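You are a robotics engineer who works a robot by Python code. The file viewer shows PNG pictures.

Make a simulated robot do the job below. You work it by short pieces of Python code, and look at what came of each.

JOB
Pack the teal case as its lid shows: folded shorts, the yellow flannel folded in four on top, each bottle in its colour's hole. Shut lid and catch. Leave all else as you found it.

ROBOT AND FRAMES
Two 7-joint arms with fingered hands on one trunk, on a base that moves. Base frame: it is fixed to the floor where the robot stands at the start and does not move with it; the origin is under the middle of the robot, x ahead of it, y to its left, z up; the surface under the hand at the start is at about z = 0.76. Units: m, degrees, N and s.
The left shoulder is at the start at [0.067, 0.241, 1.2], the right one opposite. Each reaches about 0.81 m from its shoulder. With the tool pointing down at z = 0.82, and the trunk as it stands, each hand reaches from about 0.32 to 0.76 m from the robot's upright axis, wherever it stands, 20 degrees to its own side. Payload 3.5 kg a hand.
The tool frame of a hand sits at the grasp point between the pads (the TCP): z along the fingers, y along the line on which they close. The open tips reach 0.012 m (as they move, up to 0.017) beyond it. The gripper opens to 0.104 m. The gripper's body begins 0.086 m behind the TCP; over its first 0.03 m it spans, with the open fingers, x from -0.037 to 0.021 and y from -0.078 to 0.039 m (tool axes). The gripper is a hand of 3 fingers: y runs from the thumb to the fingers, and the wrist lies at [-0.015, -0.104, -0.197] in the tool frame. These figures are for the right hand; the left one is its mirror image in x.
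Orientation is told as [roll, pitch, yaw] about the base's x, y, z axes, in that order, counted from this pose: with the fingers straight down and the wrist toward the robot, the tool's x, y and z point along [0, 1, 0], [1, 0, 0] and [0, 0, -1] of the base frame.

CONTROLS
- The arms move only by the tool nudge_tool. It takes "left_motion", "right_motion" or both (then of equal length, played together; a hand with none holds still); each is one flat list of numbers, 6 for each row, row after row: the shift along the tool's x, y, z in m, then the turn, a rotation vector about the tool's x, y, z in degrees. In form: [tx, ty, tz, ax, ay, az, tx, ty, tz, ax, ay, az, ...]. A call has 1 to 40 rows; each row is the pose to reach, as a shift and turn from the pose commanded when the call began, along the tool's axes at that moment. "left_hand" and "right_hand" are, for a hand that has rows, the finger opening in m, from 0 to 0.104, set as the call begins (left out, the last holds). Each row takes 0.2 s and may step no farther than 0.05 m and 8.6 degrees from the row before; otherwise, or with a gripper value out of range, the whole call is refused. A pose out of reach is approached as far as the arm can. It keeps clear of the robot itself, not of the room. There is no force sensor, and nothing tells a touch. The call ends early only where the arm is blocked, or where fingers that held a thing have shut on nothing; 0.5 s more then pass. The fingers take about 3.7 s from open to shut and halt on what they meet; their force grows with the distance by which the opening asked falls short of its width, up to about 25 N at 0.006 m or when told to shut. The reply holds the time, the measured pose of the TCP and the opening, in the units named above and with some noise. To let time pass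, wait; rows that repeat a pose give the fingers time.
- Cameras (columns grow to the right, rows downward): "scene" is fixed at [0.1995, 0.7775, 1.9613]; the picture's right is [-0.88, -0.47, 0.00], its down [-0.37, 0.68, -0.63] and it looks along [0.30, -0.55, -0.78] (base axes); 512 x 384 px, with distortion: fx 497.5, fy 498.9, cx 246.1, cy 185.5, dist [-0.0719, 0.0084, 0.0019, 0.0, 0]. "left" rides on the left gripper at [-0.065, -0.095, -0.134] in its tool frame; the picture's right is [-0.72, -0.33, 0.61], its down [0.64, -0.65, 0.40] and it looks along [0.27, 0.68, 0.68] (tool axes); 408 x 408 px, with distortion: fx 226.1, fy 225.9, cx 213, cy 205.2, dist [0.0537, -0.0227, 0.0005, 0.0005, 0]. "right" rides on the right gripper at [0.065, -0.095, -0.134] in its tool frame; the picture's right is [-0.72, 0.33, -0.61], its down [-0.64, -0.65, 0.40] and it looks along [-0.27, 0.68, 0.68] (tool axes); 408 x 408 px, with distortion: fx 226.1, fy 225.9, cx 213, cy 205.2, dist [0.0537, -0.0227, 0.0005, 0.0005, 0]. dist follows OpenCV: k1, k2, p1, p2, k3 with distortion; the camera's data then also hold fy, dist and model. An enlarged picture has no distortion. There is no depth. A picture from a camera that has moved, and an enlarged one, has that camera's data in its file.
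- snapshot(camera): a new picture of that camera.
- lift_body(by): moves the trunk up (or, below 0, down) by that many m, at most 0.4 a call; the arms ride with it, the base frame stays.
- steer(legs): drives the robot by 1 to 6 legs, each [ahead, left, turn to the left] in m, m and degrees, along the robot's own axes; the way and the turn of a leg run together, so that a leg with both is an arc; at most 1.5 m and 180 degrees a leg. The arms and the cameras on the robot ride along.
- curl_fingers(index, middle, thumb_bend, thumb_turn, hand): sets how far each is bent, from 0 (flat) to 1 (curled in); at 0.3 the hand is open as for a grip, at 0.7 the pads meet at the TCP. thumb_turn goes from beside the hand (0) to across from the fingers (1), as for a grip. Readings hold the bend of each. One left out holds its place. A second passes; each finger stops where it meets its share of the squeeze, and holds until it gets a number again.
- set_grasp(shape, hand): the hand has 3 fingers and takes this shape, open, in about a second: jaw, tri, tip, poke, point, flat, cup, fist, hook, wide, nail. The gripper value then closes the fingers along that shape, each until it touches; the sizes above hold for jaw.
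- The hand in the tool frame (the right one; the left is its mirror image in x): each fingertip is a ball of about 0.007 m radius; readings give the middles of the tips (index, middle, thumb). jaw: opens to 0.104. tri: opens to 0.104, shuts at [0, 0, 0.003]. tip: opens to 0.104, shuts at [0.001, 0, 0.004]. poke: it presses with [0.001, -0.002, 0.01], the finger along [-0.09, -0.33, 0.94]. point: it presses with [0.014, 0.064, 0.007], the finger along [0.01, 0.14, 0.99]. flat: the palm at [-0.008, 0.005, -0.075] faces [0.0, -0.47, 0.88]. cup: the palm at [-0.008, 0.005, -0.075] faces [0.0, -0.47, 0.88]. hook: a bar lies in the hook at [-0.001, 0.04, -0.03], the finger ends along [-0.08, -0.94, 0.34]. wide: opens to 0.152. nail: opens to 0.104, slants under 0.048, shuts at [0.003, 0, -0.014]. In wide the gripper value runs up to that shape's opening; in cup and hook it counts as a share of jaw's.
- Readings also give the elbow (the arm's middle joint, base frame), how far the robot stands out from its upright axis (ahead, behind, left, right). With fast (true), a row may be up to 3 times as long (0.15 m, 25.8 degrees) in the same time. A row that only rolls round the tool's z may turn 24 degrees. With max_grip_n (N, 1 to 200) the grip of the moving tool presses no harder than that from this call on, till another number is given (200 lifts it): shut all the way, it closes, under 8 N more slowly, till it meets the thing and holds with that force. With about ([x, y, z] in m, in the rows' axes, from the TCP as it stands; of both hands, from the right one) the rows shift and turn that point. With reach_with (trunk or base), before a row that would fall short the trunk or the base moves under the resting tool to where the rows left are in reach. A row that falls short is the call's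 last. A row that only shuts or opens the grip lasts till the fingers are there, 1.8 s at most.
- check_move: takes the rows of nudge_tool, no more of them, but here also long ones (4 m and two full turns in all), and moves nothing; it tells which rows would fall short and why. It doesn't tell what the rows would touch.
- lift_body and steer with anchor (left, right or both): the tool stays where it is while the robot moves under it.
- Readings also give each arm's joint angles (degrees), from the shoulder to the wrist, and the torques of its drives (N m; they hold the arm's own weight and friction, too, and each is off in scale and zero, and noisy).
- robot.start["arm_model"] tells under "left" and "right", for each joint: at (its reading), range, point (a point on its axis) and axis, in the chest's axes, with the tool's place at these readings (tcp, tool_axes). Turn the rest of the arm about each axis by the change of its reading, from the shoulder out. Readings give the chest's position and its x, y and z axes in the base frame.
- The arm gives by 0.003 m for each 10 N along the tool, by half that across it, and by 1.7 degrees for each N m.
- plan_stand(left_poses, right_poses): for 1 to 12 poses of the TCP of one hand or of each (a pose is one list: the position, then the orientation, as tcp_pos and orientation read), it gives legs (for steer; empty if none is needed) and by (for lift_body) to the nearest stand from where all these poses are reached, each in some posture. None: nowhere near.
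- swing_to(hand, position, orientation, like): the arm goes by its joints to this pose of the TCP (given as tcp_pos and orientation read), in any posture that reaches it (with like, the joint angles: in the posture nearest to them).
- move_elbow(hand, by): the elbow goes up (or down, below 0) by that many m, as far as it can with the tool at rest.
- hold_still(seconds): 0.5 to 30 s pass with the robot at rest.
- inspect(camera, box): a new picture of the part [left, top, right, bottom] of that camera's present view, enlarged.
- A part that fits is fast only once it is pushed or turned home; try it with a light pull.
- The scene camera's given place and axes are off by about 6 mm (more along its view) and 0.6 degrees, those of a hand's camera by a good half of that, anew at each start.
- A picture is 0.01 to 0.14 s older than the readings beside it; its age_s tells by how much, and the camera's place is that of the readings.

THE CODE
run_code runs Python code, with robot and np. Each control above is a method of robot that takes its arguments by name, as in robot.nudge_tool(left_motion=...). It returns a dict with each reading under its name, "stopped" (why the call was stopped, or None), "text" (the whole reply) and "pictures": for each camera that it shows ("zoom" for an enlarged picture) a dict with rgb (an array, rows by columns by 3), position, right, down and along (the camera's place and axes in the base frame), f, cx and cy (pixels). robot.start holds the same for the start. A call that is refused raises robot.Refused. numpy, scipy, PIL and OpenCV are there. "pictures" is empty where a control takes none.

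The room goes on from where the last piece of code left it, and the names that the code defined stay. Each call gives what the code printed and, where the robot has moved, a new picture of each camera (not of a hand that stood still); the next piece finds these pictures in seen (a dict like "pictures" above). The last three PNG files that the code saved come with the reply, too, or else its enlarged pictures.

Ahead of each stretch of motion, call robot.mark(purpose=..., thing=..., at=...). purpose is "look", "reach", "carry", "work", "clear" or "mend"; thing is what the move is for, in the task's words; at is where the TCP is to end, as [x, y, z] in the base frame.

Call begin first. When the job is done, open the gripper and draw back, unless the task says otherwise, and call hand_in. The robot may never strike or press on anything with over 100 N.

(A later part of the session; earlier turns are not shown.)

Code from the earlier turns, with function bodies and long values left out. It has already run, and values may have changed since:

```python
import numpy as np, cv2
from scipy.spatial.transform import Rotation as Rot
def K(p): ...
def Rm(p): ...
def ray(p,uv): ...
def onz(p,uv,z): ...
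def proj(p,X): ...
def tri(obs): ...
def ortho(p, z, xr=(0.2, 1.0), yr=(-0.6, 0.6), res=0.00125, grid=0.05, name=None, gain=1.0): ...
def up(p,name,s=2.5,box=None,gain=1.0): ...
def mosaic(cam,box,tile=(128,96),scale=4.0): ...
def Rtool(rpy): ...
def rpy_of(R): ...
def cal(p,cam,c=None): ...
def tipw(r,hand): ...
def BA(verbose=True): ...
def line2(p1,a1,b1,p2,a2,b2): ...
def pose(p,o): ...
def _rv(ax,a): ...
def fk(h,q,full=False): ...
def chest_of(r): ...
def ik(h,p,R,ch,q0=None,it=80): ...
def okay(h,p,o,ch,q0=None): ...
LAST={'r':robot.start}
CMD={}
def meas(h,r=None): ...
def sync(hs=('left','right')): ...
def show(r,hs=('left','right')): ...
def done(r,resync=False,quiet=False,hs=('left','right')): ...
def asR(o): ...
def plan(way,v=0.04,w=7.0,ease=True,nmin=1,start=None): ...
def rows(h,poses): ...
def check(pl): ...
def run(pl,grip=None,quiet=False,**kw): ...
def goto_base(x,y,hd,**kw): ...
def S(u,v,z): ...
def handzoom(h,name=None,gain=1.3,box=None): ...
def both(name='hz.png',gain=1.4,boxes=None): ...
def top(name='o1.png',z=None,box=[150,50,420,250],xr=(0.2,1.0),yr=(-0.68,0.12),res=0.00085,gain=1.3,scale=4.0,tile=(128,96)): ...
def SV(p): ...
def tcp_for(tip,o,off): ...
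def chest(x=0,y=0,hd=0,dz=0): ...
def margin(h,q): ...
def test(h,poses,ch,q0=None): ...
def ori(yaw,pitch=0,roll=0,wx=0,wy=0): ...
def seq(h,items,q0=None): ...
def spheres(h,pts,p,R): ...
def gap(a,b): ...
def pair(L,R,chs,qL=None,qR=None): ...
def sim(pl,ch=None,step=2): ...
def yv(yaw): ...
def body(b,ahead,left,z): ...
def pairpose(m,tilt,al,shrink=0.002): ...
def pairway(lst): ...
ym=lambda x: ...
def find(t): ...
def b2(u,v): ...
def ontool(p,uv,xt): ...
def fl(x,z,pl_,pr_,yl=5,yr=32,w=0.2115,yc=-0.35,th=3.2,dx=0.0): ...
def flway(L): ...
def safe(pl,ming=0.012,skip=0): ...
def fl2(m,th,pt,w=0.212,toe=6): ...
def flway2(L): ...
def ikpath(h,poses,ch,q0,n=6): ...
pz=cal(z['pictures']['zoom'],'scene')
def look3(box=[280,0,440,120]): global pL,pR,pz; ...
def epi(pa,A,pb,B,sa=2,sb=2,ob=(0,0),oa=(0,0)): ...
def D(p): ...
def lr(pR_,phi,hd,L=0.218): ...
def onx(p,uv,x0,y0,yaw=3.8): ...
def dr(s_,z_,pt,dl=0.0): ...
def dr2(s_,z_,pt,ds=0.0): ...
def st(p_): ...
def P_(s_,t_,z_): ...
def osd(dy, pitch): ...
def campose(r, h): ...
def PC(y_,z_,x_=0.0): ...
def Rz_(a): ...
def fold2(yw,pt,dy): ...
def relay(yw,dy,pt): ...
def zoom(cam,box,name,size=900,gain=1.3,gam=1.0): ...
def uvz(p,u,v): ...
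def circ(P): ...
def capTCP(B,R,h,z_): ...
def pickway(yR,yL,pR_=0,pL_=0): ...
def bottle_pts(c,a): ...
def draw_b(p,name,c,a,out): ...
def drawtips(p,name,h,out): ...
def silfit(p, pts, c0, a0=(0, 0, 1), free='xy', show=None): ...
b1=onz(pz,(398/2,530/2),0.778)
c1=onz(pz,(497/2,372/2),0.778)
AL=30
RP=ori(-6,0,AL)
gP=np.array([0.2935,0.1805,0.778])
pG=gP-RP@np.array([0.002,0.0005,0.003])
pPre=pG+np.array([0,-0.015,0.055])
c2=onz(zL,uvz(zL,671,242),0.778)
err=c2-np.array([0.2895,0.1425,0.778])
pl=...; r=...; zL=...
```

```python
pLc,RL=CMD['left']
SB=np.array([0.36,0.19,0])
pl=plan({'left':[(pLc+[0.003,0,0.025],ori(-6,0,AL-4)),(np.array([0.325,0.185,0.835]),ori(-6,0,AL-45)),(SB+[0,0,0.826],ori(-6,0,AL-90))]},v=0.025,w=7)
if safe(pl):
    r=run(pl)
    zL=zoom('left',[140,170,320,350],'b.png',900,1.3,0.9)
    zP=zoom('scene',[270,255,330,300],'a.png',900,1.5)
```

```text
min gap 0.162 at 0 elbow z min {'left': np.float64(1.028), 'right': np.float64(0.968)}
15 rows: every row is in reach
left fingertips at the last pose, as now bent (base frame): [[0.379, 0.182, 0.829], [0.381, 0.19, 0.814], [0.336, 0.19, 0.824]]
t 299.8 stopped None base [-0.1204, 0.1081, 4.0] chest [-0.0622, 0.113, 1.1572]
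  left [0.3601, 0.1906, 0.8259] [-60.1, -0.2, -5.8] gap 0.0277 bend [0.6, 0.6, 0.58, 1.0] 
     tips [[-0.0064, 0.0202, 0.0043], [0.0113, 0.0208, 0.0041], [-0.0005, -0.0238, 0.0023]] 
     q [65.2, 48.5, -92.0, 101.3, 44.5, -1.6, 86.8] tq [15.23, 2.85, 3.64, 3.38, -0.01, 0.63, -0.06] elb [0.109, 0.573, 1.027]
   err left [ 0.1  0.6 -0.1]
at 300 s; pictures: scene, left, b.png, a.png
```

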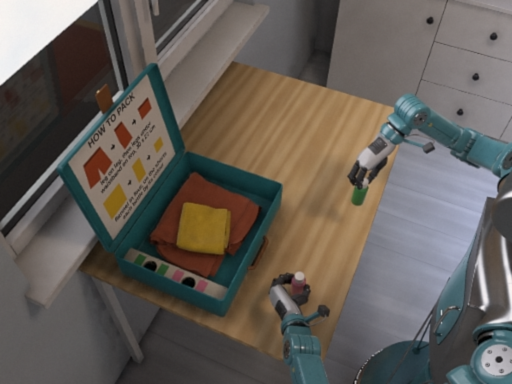

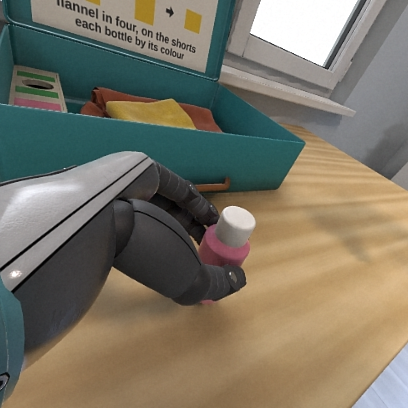

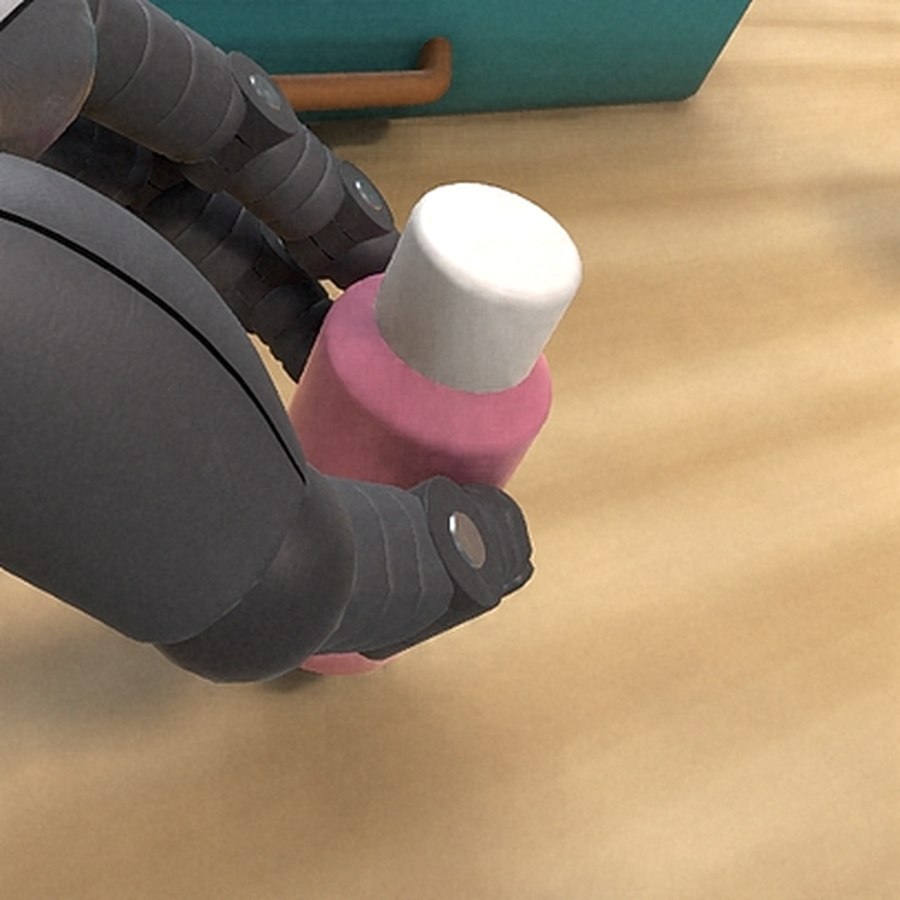

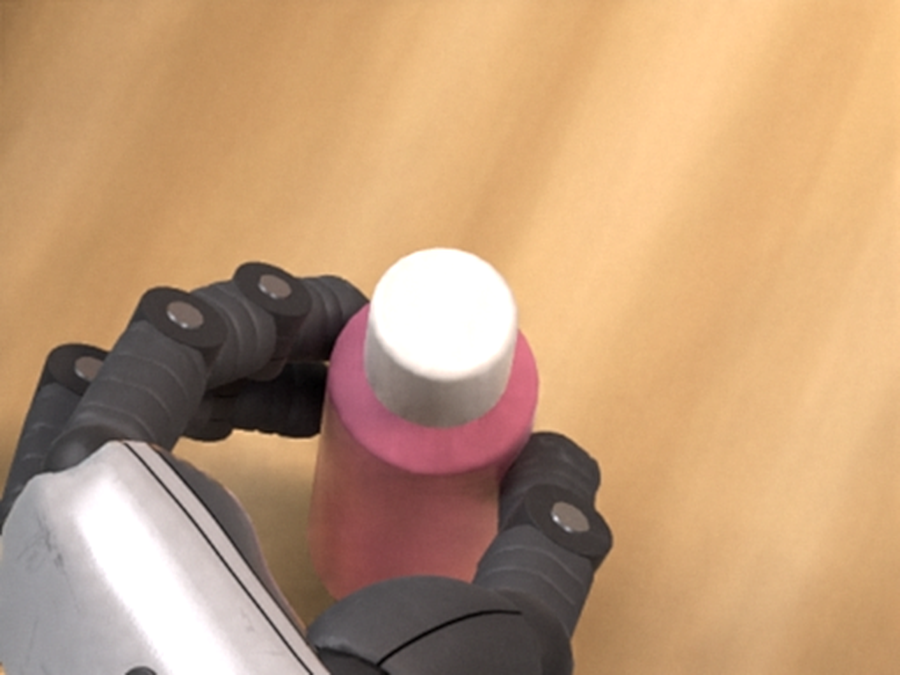

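```python
ptsL=[(470,183,'c'),(530,198,'c'),(572,238,'c'),(582,272,'c'),(555,335,'c'),(500,392,'c'),(440,385,'c'),(385,340,'c'),(377,300,'c'),(398,243,'c'),(425,197,'c'),(552,400,'b'),(525,455,'b'),(345,290,'b'),(310,362,'b'),(292,405,'b'),(345,674,'b'),(312,669,'b'),(380,665,'b')]
(cP,aP2),rs=silfit(zL,ptsL,[0.358,0.187,0.777],free='xyzt'); print(cP,aP2,np.degrees(np.arccos(aP2[2])),rs)
ptsS=[(440,248,'c'),(495,270,'c'),(517,320,'c'),(510,385,'c'),(440,427,'c'),(368,380,'c'),(368,310,'c'),(388,268,'c'),(539,380,'b'),(345,325,'b'),(322,420,'b'),(310,530,'b'),(325,585,'b')]
(cS,aS),rs=silfit(zP,ptsS,[0.358,0.187,cP[2]],free='xyt'); print(cS,aS,np.degrees(np.arccos(aS[2])),rs)
draw_b(zL,'b.png',cP,aP2,'b2.png')
```

```text
[0.3605 0.186  0.7748] [-0.0008  0.0171  0.9999] 0.9799108190495951 [-1.4  2.2 -0.5 -2.   3.2 -0.7 -0.4 -0.3 -0.4  3.  -1.6 -0.4  0.1  0.3
 -0.2 -0.   0.4  0.  -0.4]
[0.3585 0.1854 0.7748] [0.0136 0.0221 0.9997] 1.4847898163341038 [-1.1 -1.6 -1.1  2.  -3.6 -1.8  0.4 -1.1 -1.7 -0.5  0.1 -0.1  0.4]
at 300 s; pictures: b2.png
```

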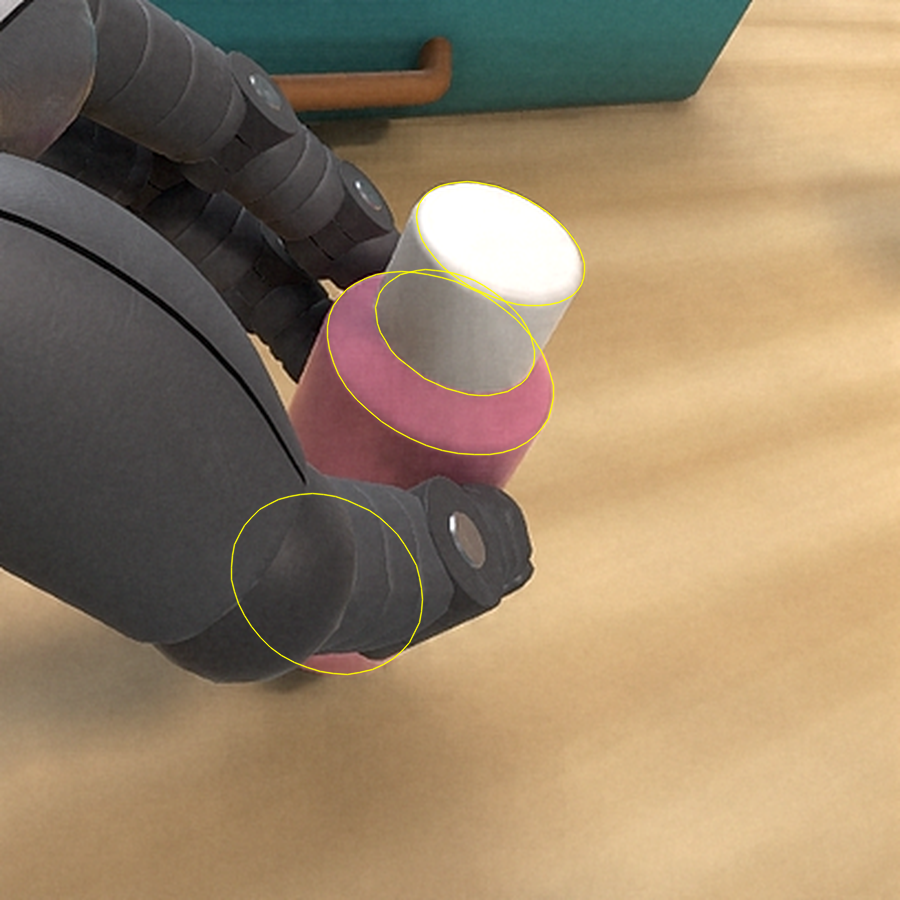

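```python
pLc,RL=CMD['left']
RLs=Rot.from_euler('x',1.0,degrees=True).as_matrix()@RL
pS=pLc+[0,0,-0.0168]
r=run(plan({'left':[(pS,RLs)]},v=0.006,w=7),quiet=True)
RC=ori(0,0,0); PB=np.array([0.360,0.187,0])
pCap=capTCP(PB,RC,'left',0.8385)
pl2=plan({'left':[((pS+pCap)/2+[0,0,0.004],ori(-4,0,-30)),(pCap,RC)]},v=0.02,w=7,start={'left':(pS,RLs)})
pl={'left':[(pS,RLs)]*5+pl2['left']}
if safe(pl):
    r=run(pl,grip={'left':0.056})
    zL=zoom('left',[150,190,300,340],'b.png',900,1.3,0.9)
```

```text
err left [-0.2  0.1  0.4]
min gap 0.162 at 14 elbow z min {'left': np.float64(1.019), 'right': np.float64(0.968)}
15 rows: every row is in reach
left fingertips at the last pose, as now bent (base frame): [[0.38, 0.179, 0.835], [0.381, 0.197, 0.835], [0.336, 0.185, 0.836]]
t 305.6 stopped None base [-0.1204, 0.1081, 4.0] chest [-0.0623, 0.1131, 1.1571]
  left [0.3593, 0.1851, 0.8388] [0.2, 0.0, 0.0] gap 0.0547 bend [0.48, 0.48, 0.49, 1.0] 
     tips [[-0.0057, 0.0351, 0.0038], [0.0109, 0.035, 0.0052], [0.0009, -0.0357, 0.003]] 
     q [80.3, 25.0, -91.9, 112.9, 32.7, -85.2, 87.2] tq [17.2, 0.32, 3.47, 2.57, -0.43, -0.04, -0.11] elb [0.203, 0.474, 1.058]
   err left [-0.2  0.1  0.3]
at 306 s; pictures: scene, left, b.png
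```

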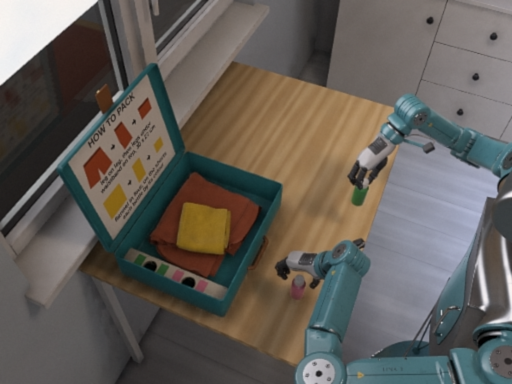

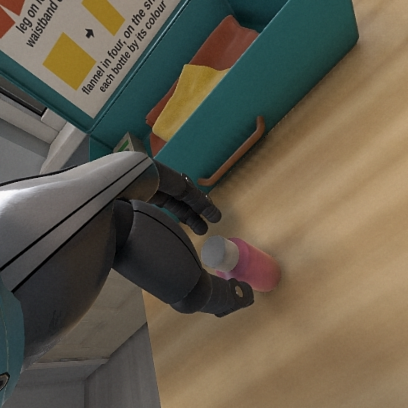

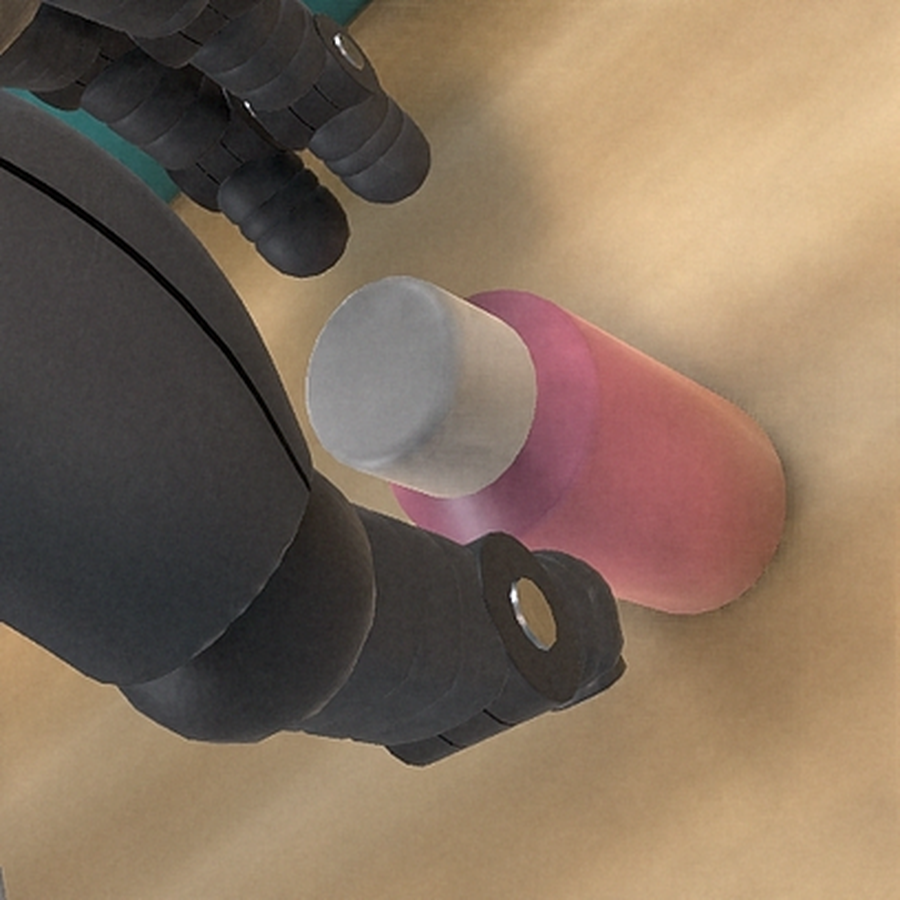

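```python
ptsL=[(400,276,'c'),(340,305,'c'),(307,380,'c'),(335,455,'c'),(400,486,'c'),(455,497,'c'),(520,450,'c'),(536,385,'c'),(470,302,'c'),(515,290,'b'),(600,327,'b'),(700,386,'b'),(770,440,'b'),(786,500,'b'),(755,578,'b'),(690,614,'b'),(630,602,'b')]
(cP,aP2),rs=silfit(zL,ptsL,[0.36,0.187,0.76]); print(cP,rs)
pCap=capTCP(cP,RC,'left',0.8385)+[0.001,0,0]
if np.linalg.norm(pCap-CMD['left'][0])<0.006:
    robot.mark(purpose='reach',thing='pink bottle',at=pCap.round(3).tolist())
    r=run({'left':[(pCap,RC)]*8},grip={'left':0.0},max_grip_n=14)
pRr=cal(robot.snapshot(camera='right')['pictures']['right'],'right')
print('leg foot',np.round(onz(pRr,((878-816)/2,466/2),0.0),3),'table corner',np.round(onz(pRr,((972-816)/2,127/2),0.76),3))
print(LAST['r']['stands out'])
look3([270,264,430,384])
```

```text
[0.3588 0.1888 0.76  ] [-3.2 -4.5 -4.7 -3.6  2.8  0.6 -0.6 -0.9  2.1 -1.2  1.7 -0.2 -0.9 -2.7
 -5.6 -1.2  0.5]
t 307.7 stopped None base [-0.1204, 0.1081, 4.0] chest [-0.0624, 0.113, 1.1571]
  left [0.3586, 0.1862, 0.8388] [0.2, 0.0, 0.0] gap 0.015 bend [0.65, 0.65, 0.62, 1.0] 
     tips [[-0.0057, 0.0135, 0.004], [0.012, 0.0125, 0.0049], [0.0, -0.0183, 0.0025]] 
     q [80.2, 25.3, -91.9, 113.2, 32.7, -85.1, 87.2] tq [17.16, -0.32, 3.62, 2.33, -0.49, 0.02, -0.05] elb [0.202, 0.475, 1.058]
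   err left [-0.7 -0.6  0.3]
leg foot [0.256 0.317 0.   ] table corner [0.227 0.347 0.76 ]
[0.54, 0.24, 0.4, 0.54]
at 308 s; pictures: scene, left, h.png, s.png
```

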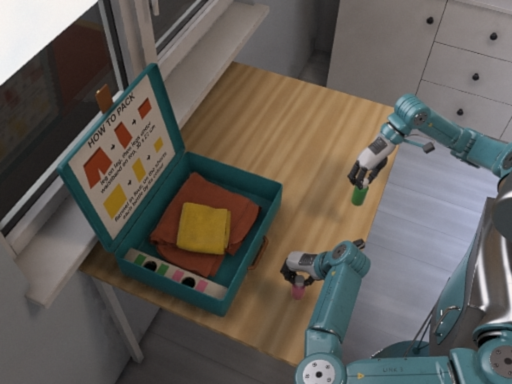

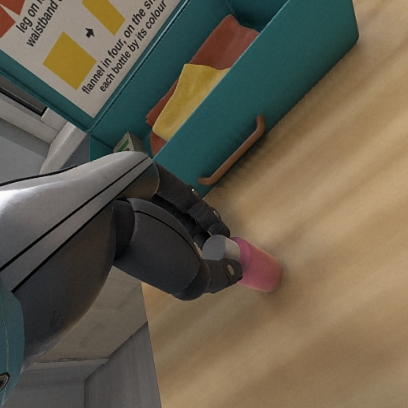

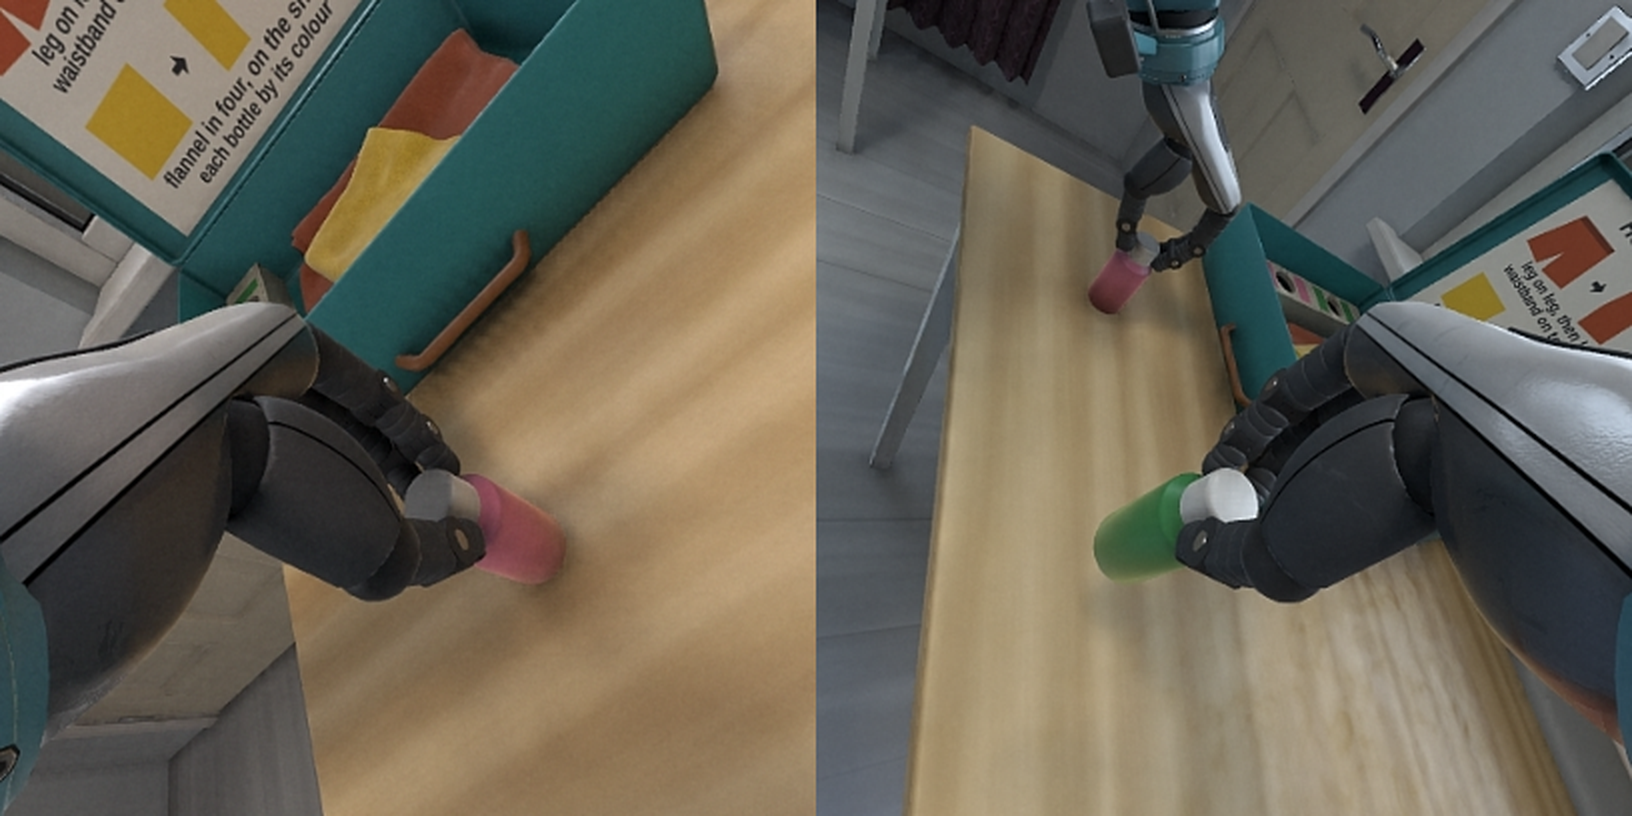

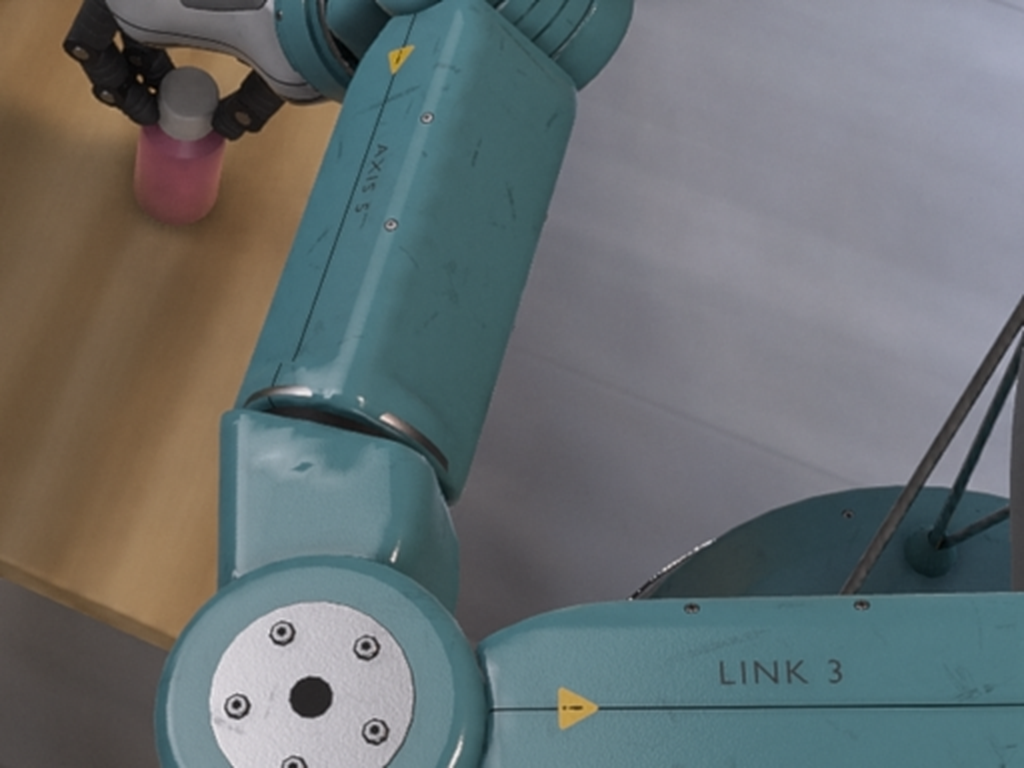

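```python
qR=np.array(LAST['r']['right_joint angles']); qL=np.array(LAST['r']['left_joint angles'])
HG=np.array([0.7275,0.3207,0]); HP=np.array([0.6132,0.3131,0])
b0=LAST['r']['robot x, y, heading']
def ride(p,R,b0,b1):
    T=Rz_(b1[2]-b0[2]); return np.array([b1[0],b1[1],0])+T@(np.array(p)-[b0[0],b0[1],0]),T@R
for b1 in [(0.005,0.175,18),(0.01,0.16,24),(-0.03,0.30,15)]:
    ch=chest(*b1,-0.045)
    s0=ride(*CMD['right'],b0,b1); print(b1,np.round(s0[0],3))
    for q0 in [qR,[qR[0],qR[1],qR[2],qR[3],qR[4]+180,-qR[5],qR[6]-180]]:
        o=ikpath('right',[s0,(HG+[-0.1,-0.1,0.96],ori(40)),(HG+[0,0,0.93],ori(6)),(HG+[0,0,0.845],ori(6))],ch,q0,n=10); print('  R',[(x[1],x[2]) for x in o],o[0][0],o[1][0],o[2][0])
    s1=ride(CMD['left'][0]+[0,0,0.11],CMD['left'][1],b0,b1)
    o=ikpath('left',[s1,(HP+[0,0,0.93],ori(3.6)),(HP+[0,0,0.845],ori(3.6))],ch,qL); print('  L',np.round(s1[0],3),[(x[1],x[2]) for x in o],o[1][0])
```

```text
(0.005, 0.175, 18) [0.472 0.085 0.949]
  R [(0.0054, 2.8), (0.0471, 25.9), (0.0438, 25.7)] [56, 1, -6, 94, -162, 103, 170] [93, -5, -4, 4, -162, 50, 170] [84, -5, -2, 4, -162, 39, 170]
  R [(0.0, 0.0), (0.0002, 0.0), (0.0003, 0.0)] [63, 21, -32, 95, 39, -92, 15] [83, -6, -39, 36, 13, -74, 40] [80, -9, -41, 23, 11, -59, 42]
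  L [0.451 0.367 0.948] [(0.0001, 0.0), (0.0003, 0.0)] [84, 1, -88, 64, 44, -62, 58]
(0.01, 0.16, 24) [0.484 0.119 0.949]
  R [(0.0078, 3.9), (0.0566, 27.0), (0.0532, 26.8)] [52, 4, -1, 101, -162, 106, 170] [94, 0, -4, 4, -162, 53, 170] [84, 0, -1, 4, -162, 42, 170]
  R [(0.0, 0.0), (0.0001, 0.0), (0.0002, 0.0)] [59, 27, -28, 102, 39, -95, 19] [77, 3, -37, 51, 11, -82, 43] [71, 2, -39, 45, 9, -71, 46]
  L [0.434 0.398 0.948] [(0.0002, 0.0), (0.0003, 0.0)] [84, -7, -88, 55, 47, -59, 51]
(-0.03, 0.3, 15) [0.432 0.185 0.949]
  R [(0.0001, 0.0), (0.0371, 17.1), (0.0331, 17.0)] [57, 19, -9, 91, -144, 98, 170] [95, 1, -7, 4, -162, 54, 170] [86, 1, -5, 4, -162, 43, 170]
  R [(0.0, 0.0), (0.0002, 0.0), (0.0003, 0.0)] [61, 31, -24, 91, 49, -89, 0] [78, 6, -35, 47, 18, -75, 30] [73, 5, -36, 40, 16, -63, 31]
  L [0.426 0.469 0.949] [(0.002, 0.4), (0.0073, 1.3)] [85, -21, -90, 35, 47, -57, 57]
at 308 s; pictures: none, as the robot has not moved
```

```python
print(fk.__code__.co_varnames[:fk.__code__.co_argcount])
ch=chest(b0[0],b0[1],b0[2],-0.045)
out=fk('right',qR,ch); print([type(x) for x in out], np.round(out[0],3))
for tgt,yw in [(body(b0,0.47,-0.24,0.97),-5),(body(b0,0.47,-0.24,0.97),25),(body(b0,0.50,-0.22,0.99),45)]:
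    for seed in [[60,35,-70,115,30,-85,70],[100,40,-100,110,50,-50,60]]:
        q1,ep,er,pts=ik('right',tgt,ori(yw+4),ch,seed)
        print(np.round(tgt,3),yw,np.round(q1),round(ep,4))
        print('    ',[(np.round(fk('right',qR+(q1-qR)*t_,ch)[0],2).tolist(),int(np.degrees(np.arccos(-fk('right',qR+(q1-qR)*t_,ch)[1][2,2])))) for t_ in (0.2,0.4,0.6,0.8)])
```

```text
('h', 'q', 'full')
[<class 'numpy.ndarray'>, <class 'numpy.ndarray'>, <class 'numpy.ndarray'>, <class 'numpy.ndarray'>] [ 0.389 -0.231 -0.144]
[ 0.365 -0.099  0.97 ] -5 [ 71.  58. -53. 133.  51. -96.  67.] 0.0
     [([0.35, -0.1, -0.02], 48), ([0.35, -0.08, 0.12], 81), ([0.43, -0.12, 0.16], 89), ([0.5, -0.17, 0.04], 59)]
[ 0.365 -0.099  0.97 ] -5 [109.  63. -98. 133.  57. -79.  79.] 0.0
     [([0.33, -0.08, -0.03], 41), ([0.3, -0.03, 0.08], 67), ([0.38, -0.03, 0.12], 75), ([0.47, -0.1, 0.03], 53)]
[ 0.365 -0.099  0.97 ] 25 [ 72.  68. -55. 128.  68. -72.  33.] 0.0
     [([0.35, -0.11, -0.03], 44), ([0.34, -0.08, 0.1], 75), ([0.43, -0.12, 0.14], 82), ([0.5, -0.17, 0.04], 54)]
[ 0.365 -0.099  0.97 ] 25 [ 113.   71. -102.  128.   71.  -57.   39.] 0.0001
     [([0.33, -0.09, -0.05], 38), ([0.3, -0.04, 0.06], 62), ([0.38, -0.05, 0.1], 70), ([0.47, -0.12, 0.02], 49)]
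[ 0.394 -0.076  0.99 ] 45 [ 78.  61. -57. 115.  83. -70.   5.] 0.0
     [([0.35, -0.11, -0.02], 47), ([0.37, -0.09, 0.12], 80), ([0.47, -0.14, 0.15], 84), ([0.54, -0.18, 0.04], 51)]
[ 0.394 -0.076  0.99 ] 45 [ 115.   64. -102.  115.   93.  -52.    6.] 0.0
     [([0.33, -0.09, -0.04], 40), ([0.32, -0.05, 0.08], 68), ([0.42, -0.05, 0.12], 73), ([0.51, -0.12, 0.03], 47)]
at 308 s; pictures: none, as the robot has not moved
```

```python
b1=(0.005,0.175,18)
def back(p,R): return ride(p,R,b1,b0)
def chk(way,v=0.045,w=8):
    pl=plan({'right':way},v=v,w=w); n=len(pl['right'])
    idx=sorted(set(np.linspace(0,n-1,min(n,40)).round().astype(int)))
    t_=robot.check_move(right_motion=rows('right',[pl['right'][i] for i in idx]))['text']; print(n,t_.split('\n')[0][:260])
import io,contextlib
def chk2(way,**k):
    pl=plan({'right':way},v=0.045,w=8); f_=io.StringIO()
    with contextlib.redirect_stdout(f_): check(pl)
    print(f_.getvalue().split('\n')[0][:250]); return pl
H1=back(HG+[0,0,0.93],ori(6)); H2=back(HG+[0,0,0.845],ori(6))
_=chk2([H1,H2])
_=chk2([(body(b0,0.56,-0.2,0.92),ori(70,0,0)),(body(b0,0.6,-0.2,0.92),ori(40,-5,0)),H1,H2])
_=chk2([(body(b0,0.55,-0.1,0.95),ori(80,0,-15)),(body(b0,0.6,-0.1,0.95),ori(40,-10,-15)),H1,H2])
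_=chk2([(body(b0,0.55,-0.1,0.95),ori(75,-10,-30)),(body(b0,0.6,-0.1,0.95),ori(30,-25,-15)),H1,H2])
_=chk2([(body(b0,0.58,-0.2,0.95),ori(30,-35,0)),(body(b0,0.64,-0.15,0.95),ori(0,-35,0)),H1,H2])
```

```text
14 rows: right hand would fall short: row 7, 8, 9, 10, 11, 12, 13, 14 (row 7: joint 5, 7 at its end (1 is at the shoulder); short by 0.027 m and 5.0 degrees; another posture of the arm reaches the last pose; with reach_with the robot looks for a plac
17 rows: right hand would fall short: row 11, 12, 13, 14, 15, 16, 17 (row 11: joint 5, 7 at its end (1 is at the shoulder); short by 0.034 m and 7.0 degrees; another posture of the arm reaches the last pose; with reach_with the robot looks for a plac
20 rows: right hand would fall short: row 12, 13, 14, 15, 16, 17, 18, 19, 20 (row 12: joint 5, 7 at its end (1 is at the shoulder); short by 0.02 m and 8.0 degrees; another posture of the arm reaches the last pose; with reach_with the robot looks for
20 rows: right hand would fall short: row 10, 11, 12, 13, 14, 15, 16, 17, 18, 19, 20 (row 10: joint 5, 7 at its end (1 is at the shoulder); short by 0.003 m and 4.0 degrees; another posture of the arm reaches the last pose; with reach_with the robot 
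17 rows: right hand would fall short: row 8, 9, 10, 11, 12, 13, 14, 15, 16, 17 (row 8: joint 5, 7 at its end (1 is at the shoulder); short by 0.015 m and 6.0 degrees; another posture of the arm reaches the last pose; with reach_with the robot looks f
at 308 s; pictures: scene
```

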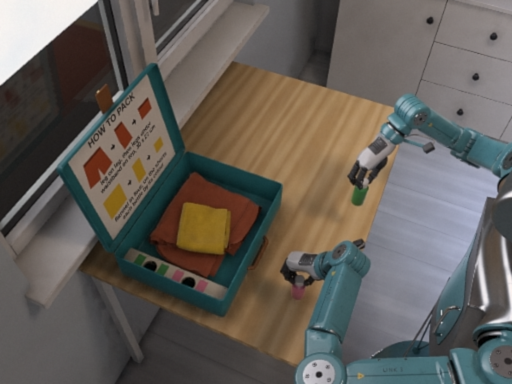

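```python
pRc,RR=CMD['right']
def swingsim(q0,q1):
    o=[fk('right',q0+(q1-q0)*t_,ch) for t_ in np.linspace(0,1,11)]
    return [int(np.degrees(np.arccos(-x[1][2,2]))) for x in o], np.round(np.max([x[0] for x in o],0),2), np.round(np.min([x[0] for x in o],0),2)
sols=[]
for seed in [[70,70,-50,130,-95,60,165],[100,85,-95,130,-95,35,160],[125,90,-125,130,-95,20,160]]:
    q1,ep,er,pts=ik('right',pRc,RR,ch,seed); print(np.round(q1),round(ep,4),np.round(pts[3],3)); sols.append(q1)
tgt=body(b0,0.49,-0.24,0.965)
for q0 in [qR]+sols[1:]:
    for yw,seed in [(35,[113,71,-102,128,71,-57,39]),(35,[130,70,-125,125,71,-40,39]),(10,[125,65,-120,125,65,-60,60])]:
        q1,ep,er,pts=ik('right',tgt,ori(yw),ch,seed); print(np.round(q1),swingsim(np.array(q0),q1))
    print()
```

```text
[103.  81. -98. 130. -86.  44. 170.] 0.0039 [ 0.072 -0.414  1.154]
[ 146.   75. -145.  130.  -81.   34.  170.] 0.0022 [ 0.079 -0.408  1.204]
[ 146.   75. -145.  130.  -81.   34.  170.] 0.0022 [ 0.079 -0.408  1.204]
[ 112.   68. -102.  122.   77.  -53.   28.] ([13, 25, 38, 51, 63, 70, 70, 63, 48, 29, 9], array([ 0.5 , -0.04,  0.1 ]), array([ 0.31, -0.24, -0.14]))
[ 131.   65. -126.  122.   80.  -44.   30.] ([13, 23, 35, 46, 57, 63, 64, 57, 44, 28, 9], array([ 0.49, -0.01,  0.07]), array([ 0.29, -0.24, -0.14]))
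[ 125.   62. -118.  128.   61.  -61.   69.] ([13, 25, 37, 49, 59, 65, 66, 60, 47, 29, 9], array([ 0.49, -0.01,  0.08]), array([ 0.29, -0.24, -0.14]))

[ 112.   68. -102.  122.   77.  -53.   28.] ([13, 22, 33, 42, 49, 51, 50, 43, 34, 22, 9], array([ 0.51, -0.15,  0.01]), array([ 0.39, -0.24, -0.14]))
[ 131.   65. -126.  122.   80.  -44.   30.] ([13, 20, 30, 38, 44, 46, 45, 40, 32, 21, 9], array([ 0.5 , -0.16, -0.01]), array([ 0.39, -0.24, -0.14]))
[ 125.   62. -118.  128.   61.  -61.   69.] ([13, 22, 32, 41, 47, 50, 50, 44, 35, 23, 9], array([ 0.5 , -0.14,  0.01]), array([ 0.39, -0.24, -0.14]))

[ 112.   68. -102.  122.   77.  -53.   28.] ([13, 22, 33, 42, 49, 51, 50, 43, 34, 22, 9], array([ 0.51, -0.15,  0.01]), array([ 0.39, -0.24, -0.14]))
[ 131.   65. -126.  122.   80.  -44.   30.] ([13, 20, 30, 38, 44, 46, 45, 40, 32, 21, 9], array([ 0.5 , -0.16, -0.01]), array([ 0.39, -0.24, -0.14]))
[ 125.   62. -118.  128.   61.  -61.   69.] ([13, 22, 32, 41, 47, 50, 50, 44, 35, 23, 9], array([ 0.5 , -0.14,  0.01]), array([ 0.39, -0.24, -0.14]))
at 308 s; pictures: none, as the robot has not moved
```

```python
q1,ep,er,pts=ik('right',tgt,ori(10),ch,[125,65,-120,125,65,-60,60])
cpos=np.array(LAST['r']['chest position']); cax=np.array(LAST['r']['chest axes']).T
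_,_,_,ptsL_=ik('left',*CMD['left'],ch,LAST['r']['left_joint angles'])
Lp_=np.vstack([ptsL_[3:],CMD['left'][0]+CMD['left'][1]@np.array([-0.065,-0.095,-0.134]),CMD['left'][0]+CMD['left'][1]@np.array([0,0.02,-0.1])])
for t_ in np.linspace(0,1,9):
    o=fk('right',qR+(q1-qR)*t_,ch); p=cpos+cax@o[0]; R=cax@o[1]
    Q=np.array([p,p+R[:,2]*0.08,p+R@[0.065,-0.095,-0.134],p+R@[0,0.05,-0.05]])
    print(np.round(p,2),round(np.min(np.linalg.norm(Q[:,None]-Lp_[None],axis=2)),3))
robot.mark(purpose='carry',thing='green bottle',at=tgt.round(3).tolist())
try:
    r=robot.swing_to(hand='right',position=[float(x) for x in tgt],orientation=[0,0,10],like=[float(round(x,1)) for x in q1]); done(r,resync=True)
except robot.Refused as e_: print('refused',e_)
```

```text
[ 0.31 -0.09  0.95] 0.193
[0.28 0.01 1.01] 0.09
[0.24 0.07 1.08] 0.056
[0.23 0.11 1.15] 0.078
[0.26 0.13 1.18] 0.113
[0.33 0.13 1.17] 0.13
[0.39 0.09 1.11] 0.135
[0.42 0.01 1.03] 0.162
[ 0.38 -0.1   0.97] 0.214
refused it found no way there; nothing moved
at 308 s; pictures: scene
```

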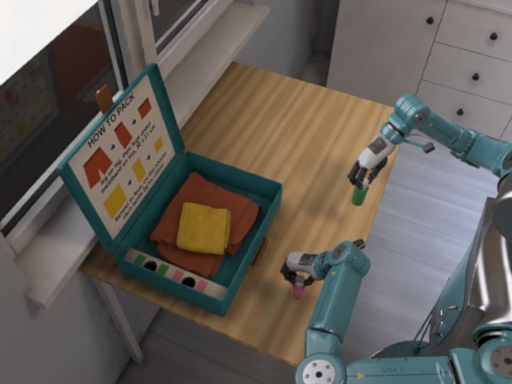

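```python
pLc,RL=CMD['left']; pRc,RR=CMD['right']
pl=plan({'left':[(pLc+[0,0.003,0.05],RL),(body(b0,0.50,0.16,0.95),ori(-8,-3))],'right':[(body(b0,0.45,-0.23,0.952),ori(68,-3)),(body(b0,0.49,-0.22,0.955),ori(80,-2))]},v=0.035,w=7)
if safe(pl):
    robot.mark(purpose='carry',thing='pink bottle',at=body(b0,0.50,0.16,0.95).round(3).tolist())
    r=run(pl)
    robot.mark(purpose='carry',thing='green bottle',at=body(b0,0.49,-0.22,0.955).round(3).tolist())
    r=robot.move_elbow(hand='right',by=0.25); done(r,resync=True)
    print(r['text'][-1200:][:300])
    _=chk2([H1,H2])
    _=chk2([(body(b0,0.55,-0.2,0.95),ori(50,-12,0)),(body(b0,0.62,-0.17,0.95),ori(10,-30,0)),H1,H2])
    _=chk2([(body(b0,0.55,-0.1,0.95),ori(75,-5,-20)),(body(b0,0.6,-0.1,0.95),ori(30,-22,-15)),H1,H2])
```

```text
min gap 0.165 at 0 elbow z min {'left': np.float64(1.066), 'right': np.float64(0.972)}
7 rows: every row is in reach
left fingertips at the last pose, as now bent (base frame): [[0.381, 0.295, 0.947], [0.382, 0.312, 0.946], [0.349, 0.305, 0.946]]
right fingertips at the last pose, as now bent (base frame): [[0.38, -0.063, 0.951], [0.397, -0.068, 0.951], [0.38, -0.096, 0.951]]
t 309.5 stopped None base [-0.1204, 0.1081, 4.0] chest [-0.0622, 0.1132, 1.1571]
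  left [0.3668, 0.3027, 0.95] [-0.1, -3.2, -8.0] gap 0.0158 bend [0.65, 0.66, 0.62, 1.0] 
     tips [[-0.0066, 0.0124, 0.0043], [0.0121, 0.0116, 0.0048], [-0.0022, -0.0181, 0.0023]] 
     q [90.6, 51.5, -82.1, 126.3, 49.6, -75.7, 65.9] tq [14.8, 1.46, 4.16, 0.52, -0.46, 0.22, -0.1] elb [0.135, 0.586, 1.124]
  right [0.3835, -0.0771, 0.9546] [0.0, -1.9, 79.9] gap 0.0144 bend [0.65, 0.66, 0.62, 1.0] 
     tips [[0.0061, 0.013, 0.0037], [-0.0111, 0.0115, 0.0045], [0.0009, -0.0189, 0.0032]] 
     q [52.7, 38.6, -19.4, 101.9, -97.1, 97.2, 143.3] tq [15.69, 3.59, 6.24, 1.87, 0.27, -0.54, 0.13] elb [0.169, -0.294, 0.995]
   err left [-0.4  0.1  0. ]
   err right [-0.3  0.1 -0.4]
t 312.4 stopped None base [-0.1204, 0.1081, 4.0] chest [-0.0617, 0.113, 1.1561]
  left [0.3671, 0.3021, 0.9499] [0.0, -3.2, -7.9] gap 0.015 bend [0.66, 0.66, 0.62, 1.0] 
     tips [[-0.0066, 0.0124, 0.0043], [0.0113, 0.0112, 0.0035], [-0.0011, -0.0188, 0.0039]] 
     q [90.3, 51.3, -81.4, 126.3, 49.7, -76.3, 65.8] tq [16.02, 1.7, 4.21, 1.16, -0.43, 0.12, -0.08] elb [0.135, 0.585, 1.122]
  right [0.3837, -0.0775, 0.9546] [-0.1, -2.0, 79.8] gap 0.0144 bend [0.65, 0.66, 0.62, 1.0] 
     tips [[0.0061, 0.013, 0.0037], [-0.0111, 0.0115, 0.0045], [0.0009, -0.0189, 0.0032]] 
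     q [132.0, 53.8, -134.9, 102.1, -39.9, 42.3, 121.6] tq [16.08, -2.21, 8.89, -1.46, 0.28, -0.24, 0.15] elb [0.164, -0.345, 1.239]
clock: 312.4
left_tcp_pos: [0.3671, 0.3021, 0.9499]
left_orientation: [0.0, -3.2, -7.9]
left_finger_gap: 0.015
left_shape: jaw
left_bend: [0.66, 0.66, 0.62, 1.0]
left_fingertips: [[-0.0066, 0.0124, 0.0043], [0.0113, 0.0112, 0.0035], [-0.0011, -0.0188, 0.0039]]
left_joint angles: [90.3, 51.3, -81.4, 
15 rows: right hand would fall short: row 8, 9, 10, 11, 12, 13, 14, 15 (row 8: joint 5, 7 at its end (1 is at the shoulder); short by 0.009 m and 4.0 degrees; another posture of the arm reaches the last pose; with reach_with the robot looks for a pla
18 rows: right hand would fall short: row 10, 11, 12, 13, 14, 15, 16, 17, 18 (row 10: joint 5, 7 at its end (1 is at the shoulder); short by 0.015 m and 7.0 degrees; another posture of the arm reaches the last pose; with reach_with the robot looks fo
19 rows: right hand would fall short: row 10, 11, 12, 13, 14, 15, 16, 17, 18, 19 (row 10: joint 5, 7 at its end (1 is at the shoulder); short by 0.01 m and 9.0 degrees; another posture of the arm reaches the last pose; with reach_with the robot looks
at 312 s; pictures: scene, right, left
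```

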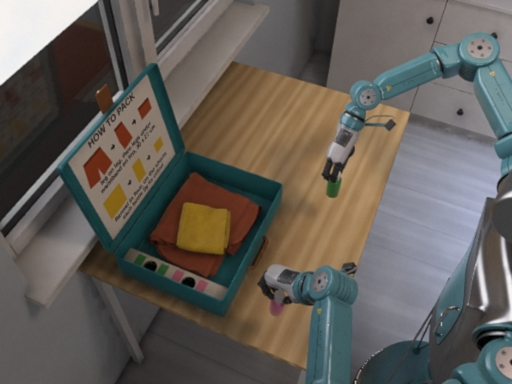

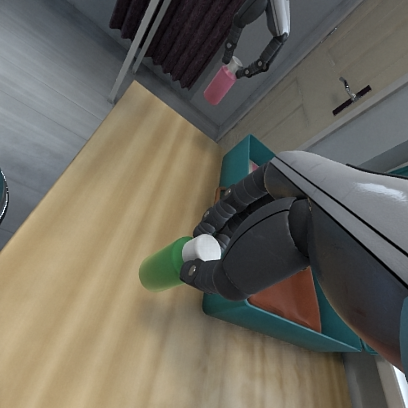

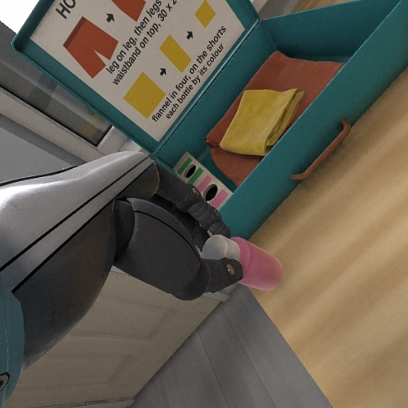

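```python
qR=np.array(LAST['r']['right_joint angles']); b0=LAST['r']['robot x, y, heading']; ch=chest(b0[0],b0[1],b0[2],-0.045)
cpos=np.array(LAST['r']['chest position']); cax=np.array(LAST['r']['chest axes']).T
_,_,_,ptsL_=ik('left',*CMD['left'],ch,LAST['r']['left_joint angles'])
Lp_=np.vstack([ptsL_[3:],CMD['left'][0]+CMD['left'][1]@np.array([-0.065,-0.095,-0.134]),CMD['left'][0]+CMD['left'][1]@np.array([0,0.02,-0.1])])
tgt=body(b0,0.53,-0.21,0.965)
q1,ep,er,pts=ik('right',tgt,ori(14),ch,[122,50,-120,115,60,-50,60]); print(np.round(q1),ep)
dmin=1; zmin=2; tl=[]
for t_ in np.linspace(0,1,9):
    o=fk('right',qR+(q1-qR)*t_,ch); p=cpos+cax@o[0]; R=cax@o[1]
    Q=np.array([p,p+R[:,2]*0.08,p+R@[0.065,-0.095,-0.134],p+R@[0,0.05,-0.05]])
    d_=np.min(np.linalg.norm(Q[:,None]-Lp_[None],axis=2)); dmin=min(dmin,d_); zmin=min(zmin,Q[1,2]); tl.append(int(np.degrees(np.arccos(-R[2,2]))))
    print(np.round(p,2),round(d_,3),tl[-1])
if dmin>0.12 and zmin>0.87 and max(tl)<45:
    robot.mark(purpose='carry',thing='green bottle',at=tgt.round(3).tolist())
    try:
        r=robot.swing_to(hand='right',position=[float(x) for x in tgt],orientation=[0,0,14],like=[float(round(x,1)) for x in q1]); done(r,resync=True)
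        _=chk2([H1,H2])
    except robot.Refused as e_: print('refused',e_)
```

```text
[ 125.   53. -119.  118.   65.  -55.   65.] 7.782949843072094e-06
[ 0.38 -0.08  0.95] 0.321 1
[ 0.4  -0.03  0.99] 0.291 15
[0.43 0.   1.02] 0.281 26
[0.46 0.02 1.04] 0.276 33
[0.48 0.01 1.05] 0.29 35
[ 0.49 -0.    1.04] 0.304 32
[ 0.49 -0.02  1.02] 0.295 25
[ 0.46 -0.04  0.99] 0.289 14
code182:11: RuntimeWarning: invalid value encountered in arccos
  d_=np.min(np.linalg.norm(Q[:,None]-Lp_[None],axis=2)); dmin=min(dmin,d_); zmin=min(zmin,Q[1,2]); tl.append(int(np.degrees(np.arccos(-R[2,2]))))
Traceback (most recent call last):
  File "code182", line 11, in <module>
    d_=np.min(np.linalg.norm(Q[:,None]-Lp_[None],axis=2)); dmin=min(dmin,d_); zmin=min(zmin,Q[1,2]); tl.append(int(np.degrees(np.arccos(-R[2,2]))))
                                                                                                               ~~~^^^^^^^^^^^^^^^^^^^^^^^^^^^^^^^^
ValueError: cannot convert float NaN to integer
at 312 s; pictures: none, as the robot has not moved
```

```python
robot.mark(purpose='carry',thing='green bottle',at=tgt.round(3).tolist())
try:
    r=robot.swing_to(hand='right',position=[float(x) for x in tgt],orientation=[0,0,14],like=[float(round(x,1)) for x in q1]); done(r,resync=True)
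    _=chk2([H1,H2])
except robot.Refused as e_: print('refused',e_)
```

```text
refused it found no way there; nothing moved
at 312 s; pictures: scene
```

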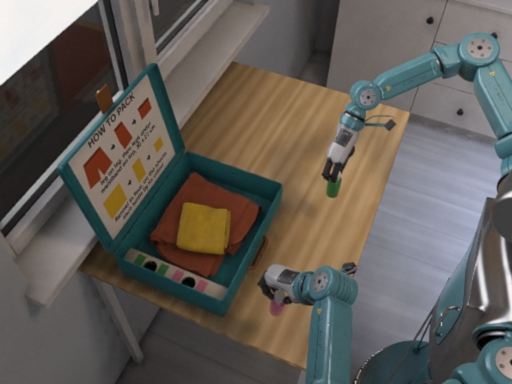

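```python
def fkw(q):
    o=fk('right',q,ch); return cpos+cax@o[0],cax@o[1]
def tilt(R): return np.degrees(np.arccos(np.clip(-R[2,2],-1,1)))
cands={}
for nm,qs in {'lin':[qR+(q1-qR)*t_ for t_ in (0.25,0.5,0.75,1)],
              'a':[[132,50,-135,105,-15,20,105],[130,45,-130,108,10,-5,95],[126,45,-122,112,35,-30,85],q1],
              'b':[[132,45,-135,100,-10,20,95],[128,38,-130,100,20,0,75],[122,38,-120,105,45,-28,62],q1]}.items():
    way=[fkw(np.array(q,float)) for q in qs]
    print(nm,[(np.round(p,2).tolist(),int(tilt(R))) for p,R in way])
    cands[nm]=way; _=chk2(way+[H1,H2])
    # same orientations, but the tool kept on a straight level line
    way2=[(CMD['right'][0]+(tgt-CMD['right'][0])*(i+1)/len(way),R) for i,(p,R) in enumerate(way)]
    cands[nm+'2']=way2; _=chk2(way2+[H1,H2])
```

```text
lin [([0.43, 0.0, 1.02], 26), ([0.48, 0.01, 1.05], 35), ([0.49, -0.02, 1.02], 25), ([0.42, -0.07, 0.96], 0)]
22 rows: every row is in reach
22 rows: every row is in reach
a [([0.42, 0.0, 1.0], 21), ([0.47, 0.05, 1.04], 31), ([0.49, 0.03, 1.03], 26), ([0.42, -0.07, 0.96], 0)]
22 rows: every row is in reach
21 rows: every row is in reach
b [([0.45, 0.01, 1.01], 23), ([0.49, 0.07, 1.03], 31), ([0.5, 0.06, 1.0], 22), ([0.42, -0.07, 0.96], 0)]
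22 rows: every row is in reach
21 rows: right hand would fall short: row 12, 13, 14, 15, 16, 17, 18, 19, 20, 21 (row 12: joint 5, 7 at its end (1 is at the shoulder); short by 0.002 m and 4.0 degrees; another posture of the arm reaches the last pose; with reach_with the robot look
at 312 s; pictures: scene
```

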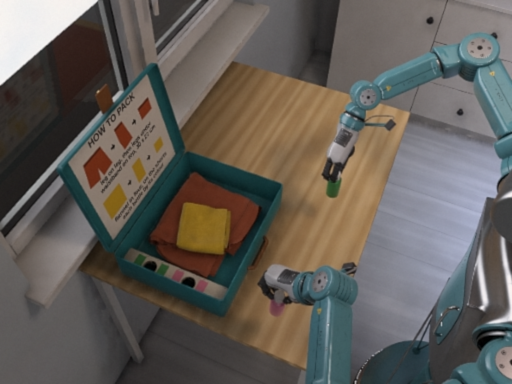

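```python
robot.mark(purpose='carry',thing='green bottle',at=[0.7275,0.3207,0.93])
r=goto_base(0.003,0.172,18)
bN=LAST['r']['robot x, y, heading']
hov=(HG+[0.0,-0.002,0.925],ori(5))
way=[ride(p,R,b0,bN) for p,R in cands['lin2']]
# run the passage on the way to the hole
p0_=CMD['right'][0]
way3=[(p0_+(hov[0]+[-0.02,-0.03,0.035]-p0_)*f_,R) for f_,(p,R) in zip((0.15,0.35,0.6),way[:3])]+[(hov[0]+[-0.01,-0.02,0.03],ori(14)),hov]
way4=way+[(hov[0]+[-0.02,-0.04,0.03],ori(12)),hov]
for w_ in (way3,way4):
    pl=plan({'right':w_+[(HG+[0,0,0.845],ori(5))]},v=0.04,w=7); print(safe(pl))
```

```text
t 314.1 stopped None base [-0.0023, 0.1749, 18.0] chest [0.0581, 0.1909, 1.1563]
  left [0.4286, 0.4782, 0.9504] [0.0, -3.2, 6.1] gap 0.015 bend [0.66, 0.66, 0.62, 1.0] 
     tips [[-0.0066, 0.0124, 0.0043], [0.0113, 0.0112, 0.0035], [-0.0011, -0.0188, 0.0039]] 
     q [90.3, 51.3, -81.4, 126.3, 49.7, -76.3, 65.7] tq [15.67, 0.53, 4.04, 0.76, -0.51, 0.16, -0.05] elb [0.136, 0.697, 1.122]
  right [0.5363, 0.114, 0.9549] [-0.1, -2.0, 93.8] gap 0.0144 bend [0.65, 0.66, 0.62, 1.0] 
     tips [[0.0061, 0.013, 0.0037], [-0.0106, 0.0124, 0.0054], [-0.0006, -0.0197, 0.003]] 
     q [131.9, 53.8, -134.7, 102.1, -40.0, 42.4, 121.7] tq [15.5, -1.84, 8.73, -1.39, 0.3, -0.35, 0.1] elb [0.388, -0.198, 1.239]
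min gap 0.156 at 19 elbow z min {'left': np.float64(1.122), 'right': np.float64(1.095)}
21 rows: right hand would fall short: row 20, 21 (row 20: the arm is stretched; short by 0.009 m and 0.0 degrees; the last pose is in reach with the trunk moved by -0.1 m; with reach_with the robot looks for a place from which the rows are in reach)
right fingertips at the last pose, as now bent (base frame): [[0.74, 0.328, 0.841], [0.741, 0.311, 0.84], [0.709, 0.319, 0.842]]
NOT RUN [0.303 0.306 0.307 0.307 0.306 0.303 0.299 0.295 0.289 0.277 0.254 0.235
 0.224 0.21  0.194 0.185 0.178 0.168 0.159 0.156 0.157]
False
min gap 0.156 at 23 elbow z min {'left': np.float64(1.122), 'right': np.float64(1.095)}
25 rows: right hand would fall short: row 24, 25 (row 24: the arm is stretched; short by 0.009 m and 0.0 degrees; the last pose is in reach with the trunk moved by -0.1 m; with reach_with the robot looks for a place from which the rows are in reach)
right fingertips at the last pose, as now bent (base frame): [[0.74, 0.328, 0.841], [0.741, 0.311, 0.84], [0.709, 0.319, 0.842]]
NOT RUN [0.303 0.305 0.308 0.311 0.313 0.315 0.317 0.319 0.319 0.316 0.296 0.28
 0.266 0.254 0.243 0.229 0.221 0.22  0.206 0.193 0.18  0.168 0.159 0.156
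 0.157]
False
at 314 s; pictures: scene, right, left
```

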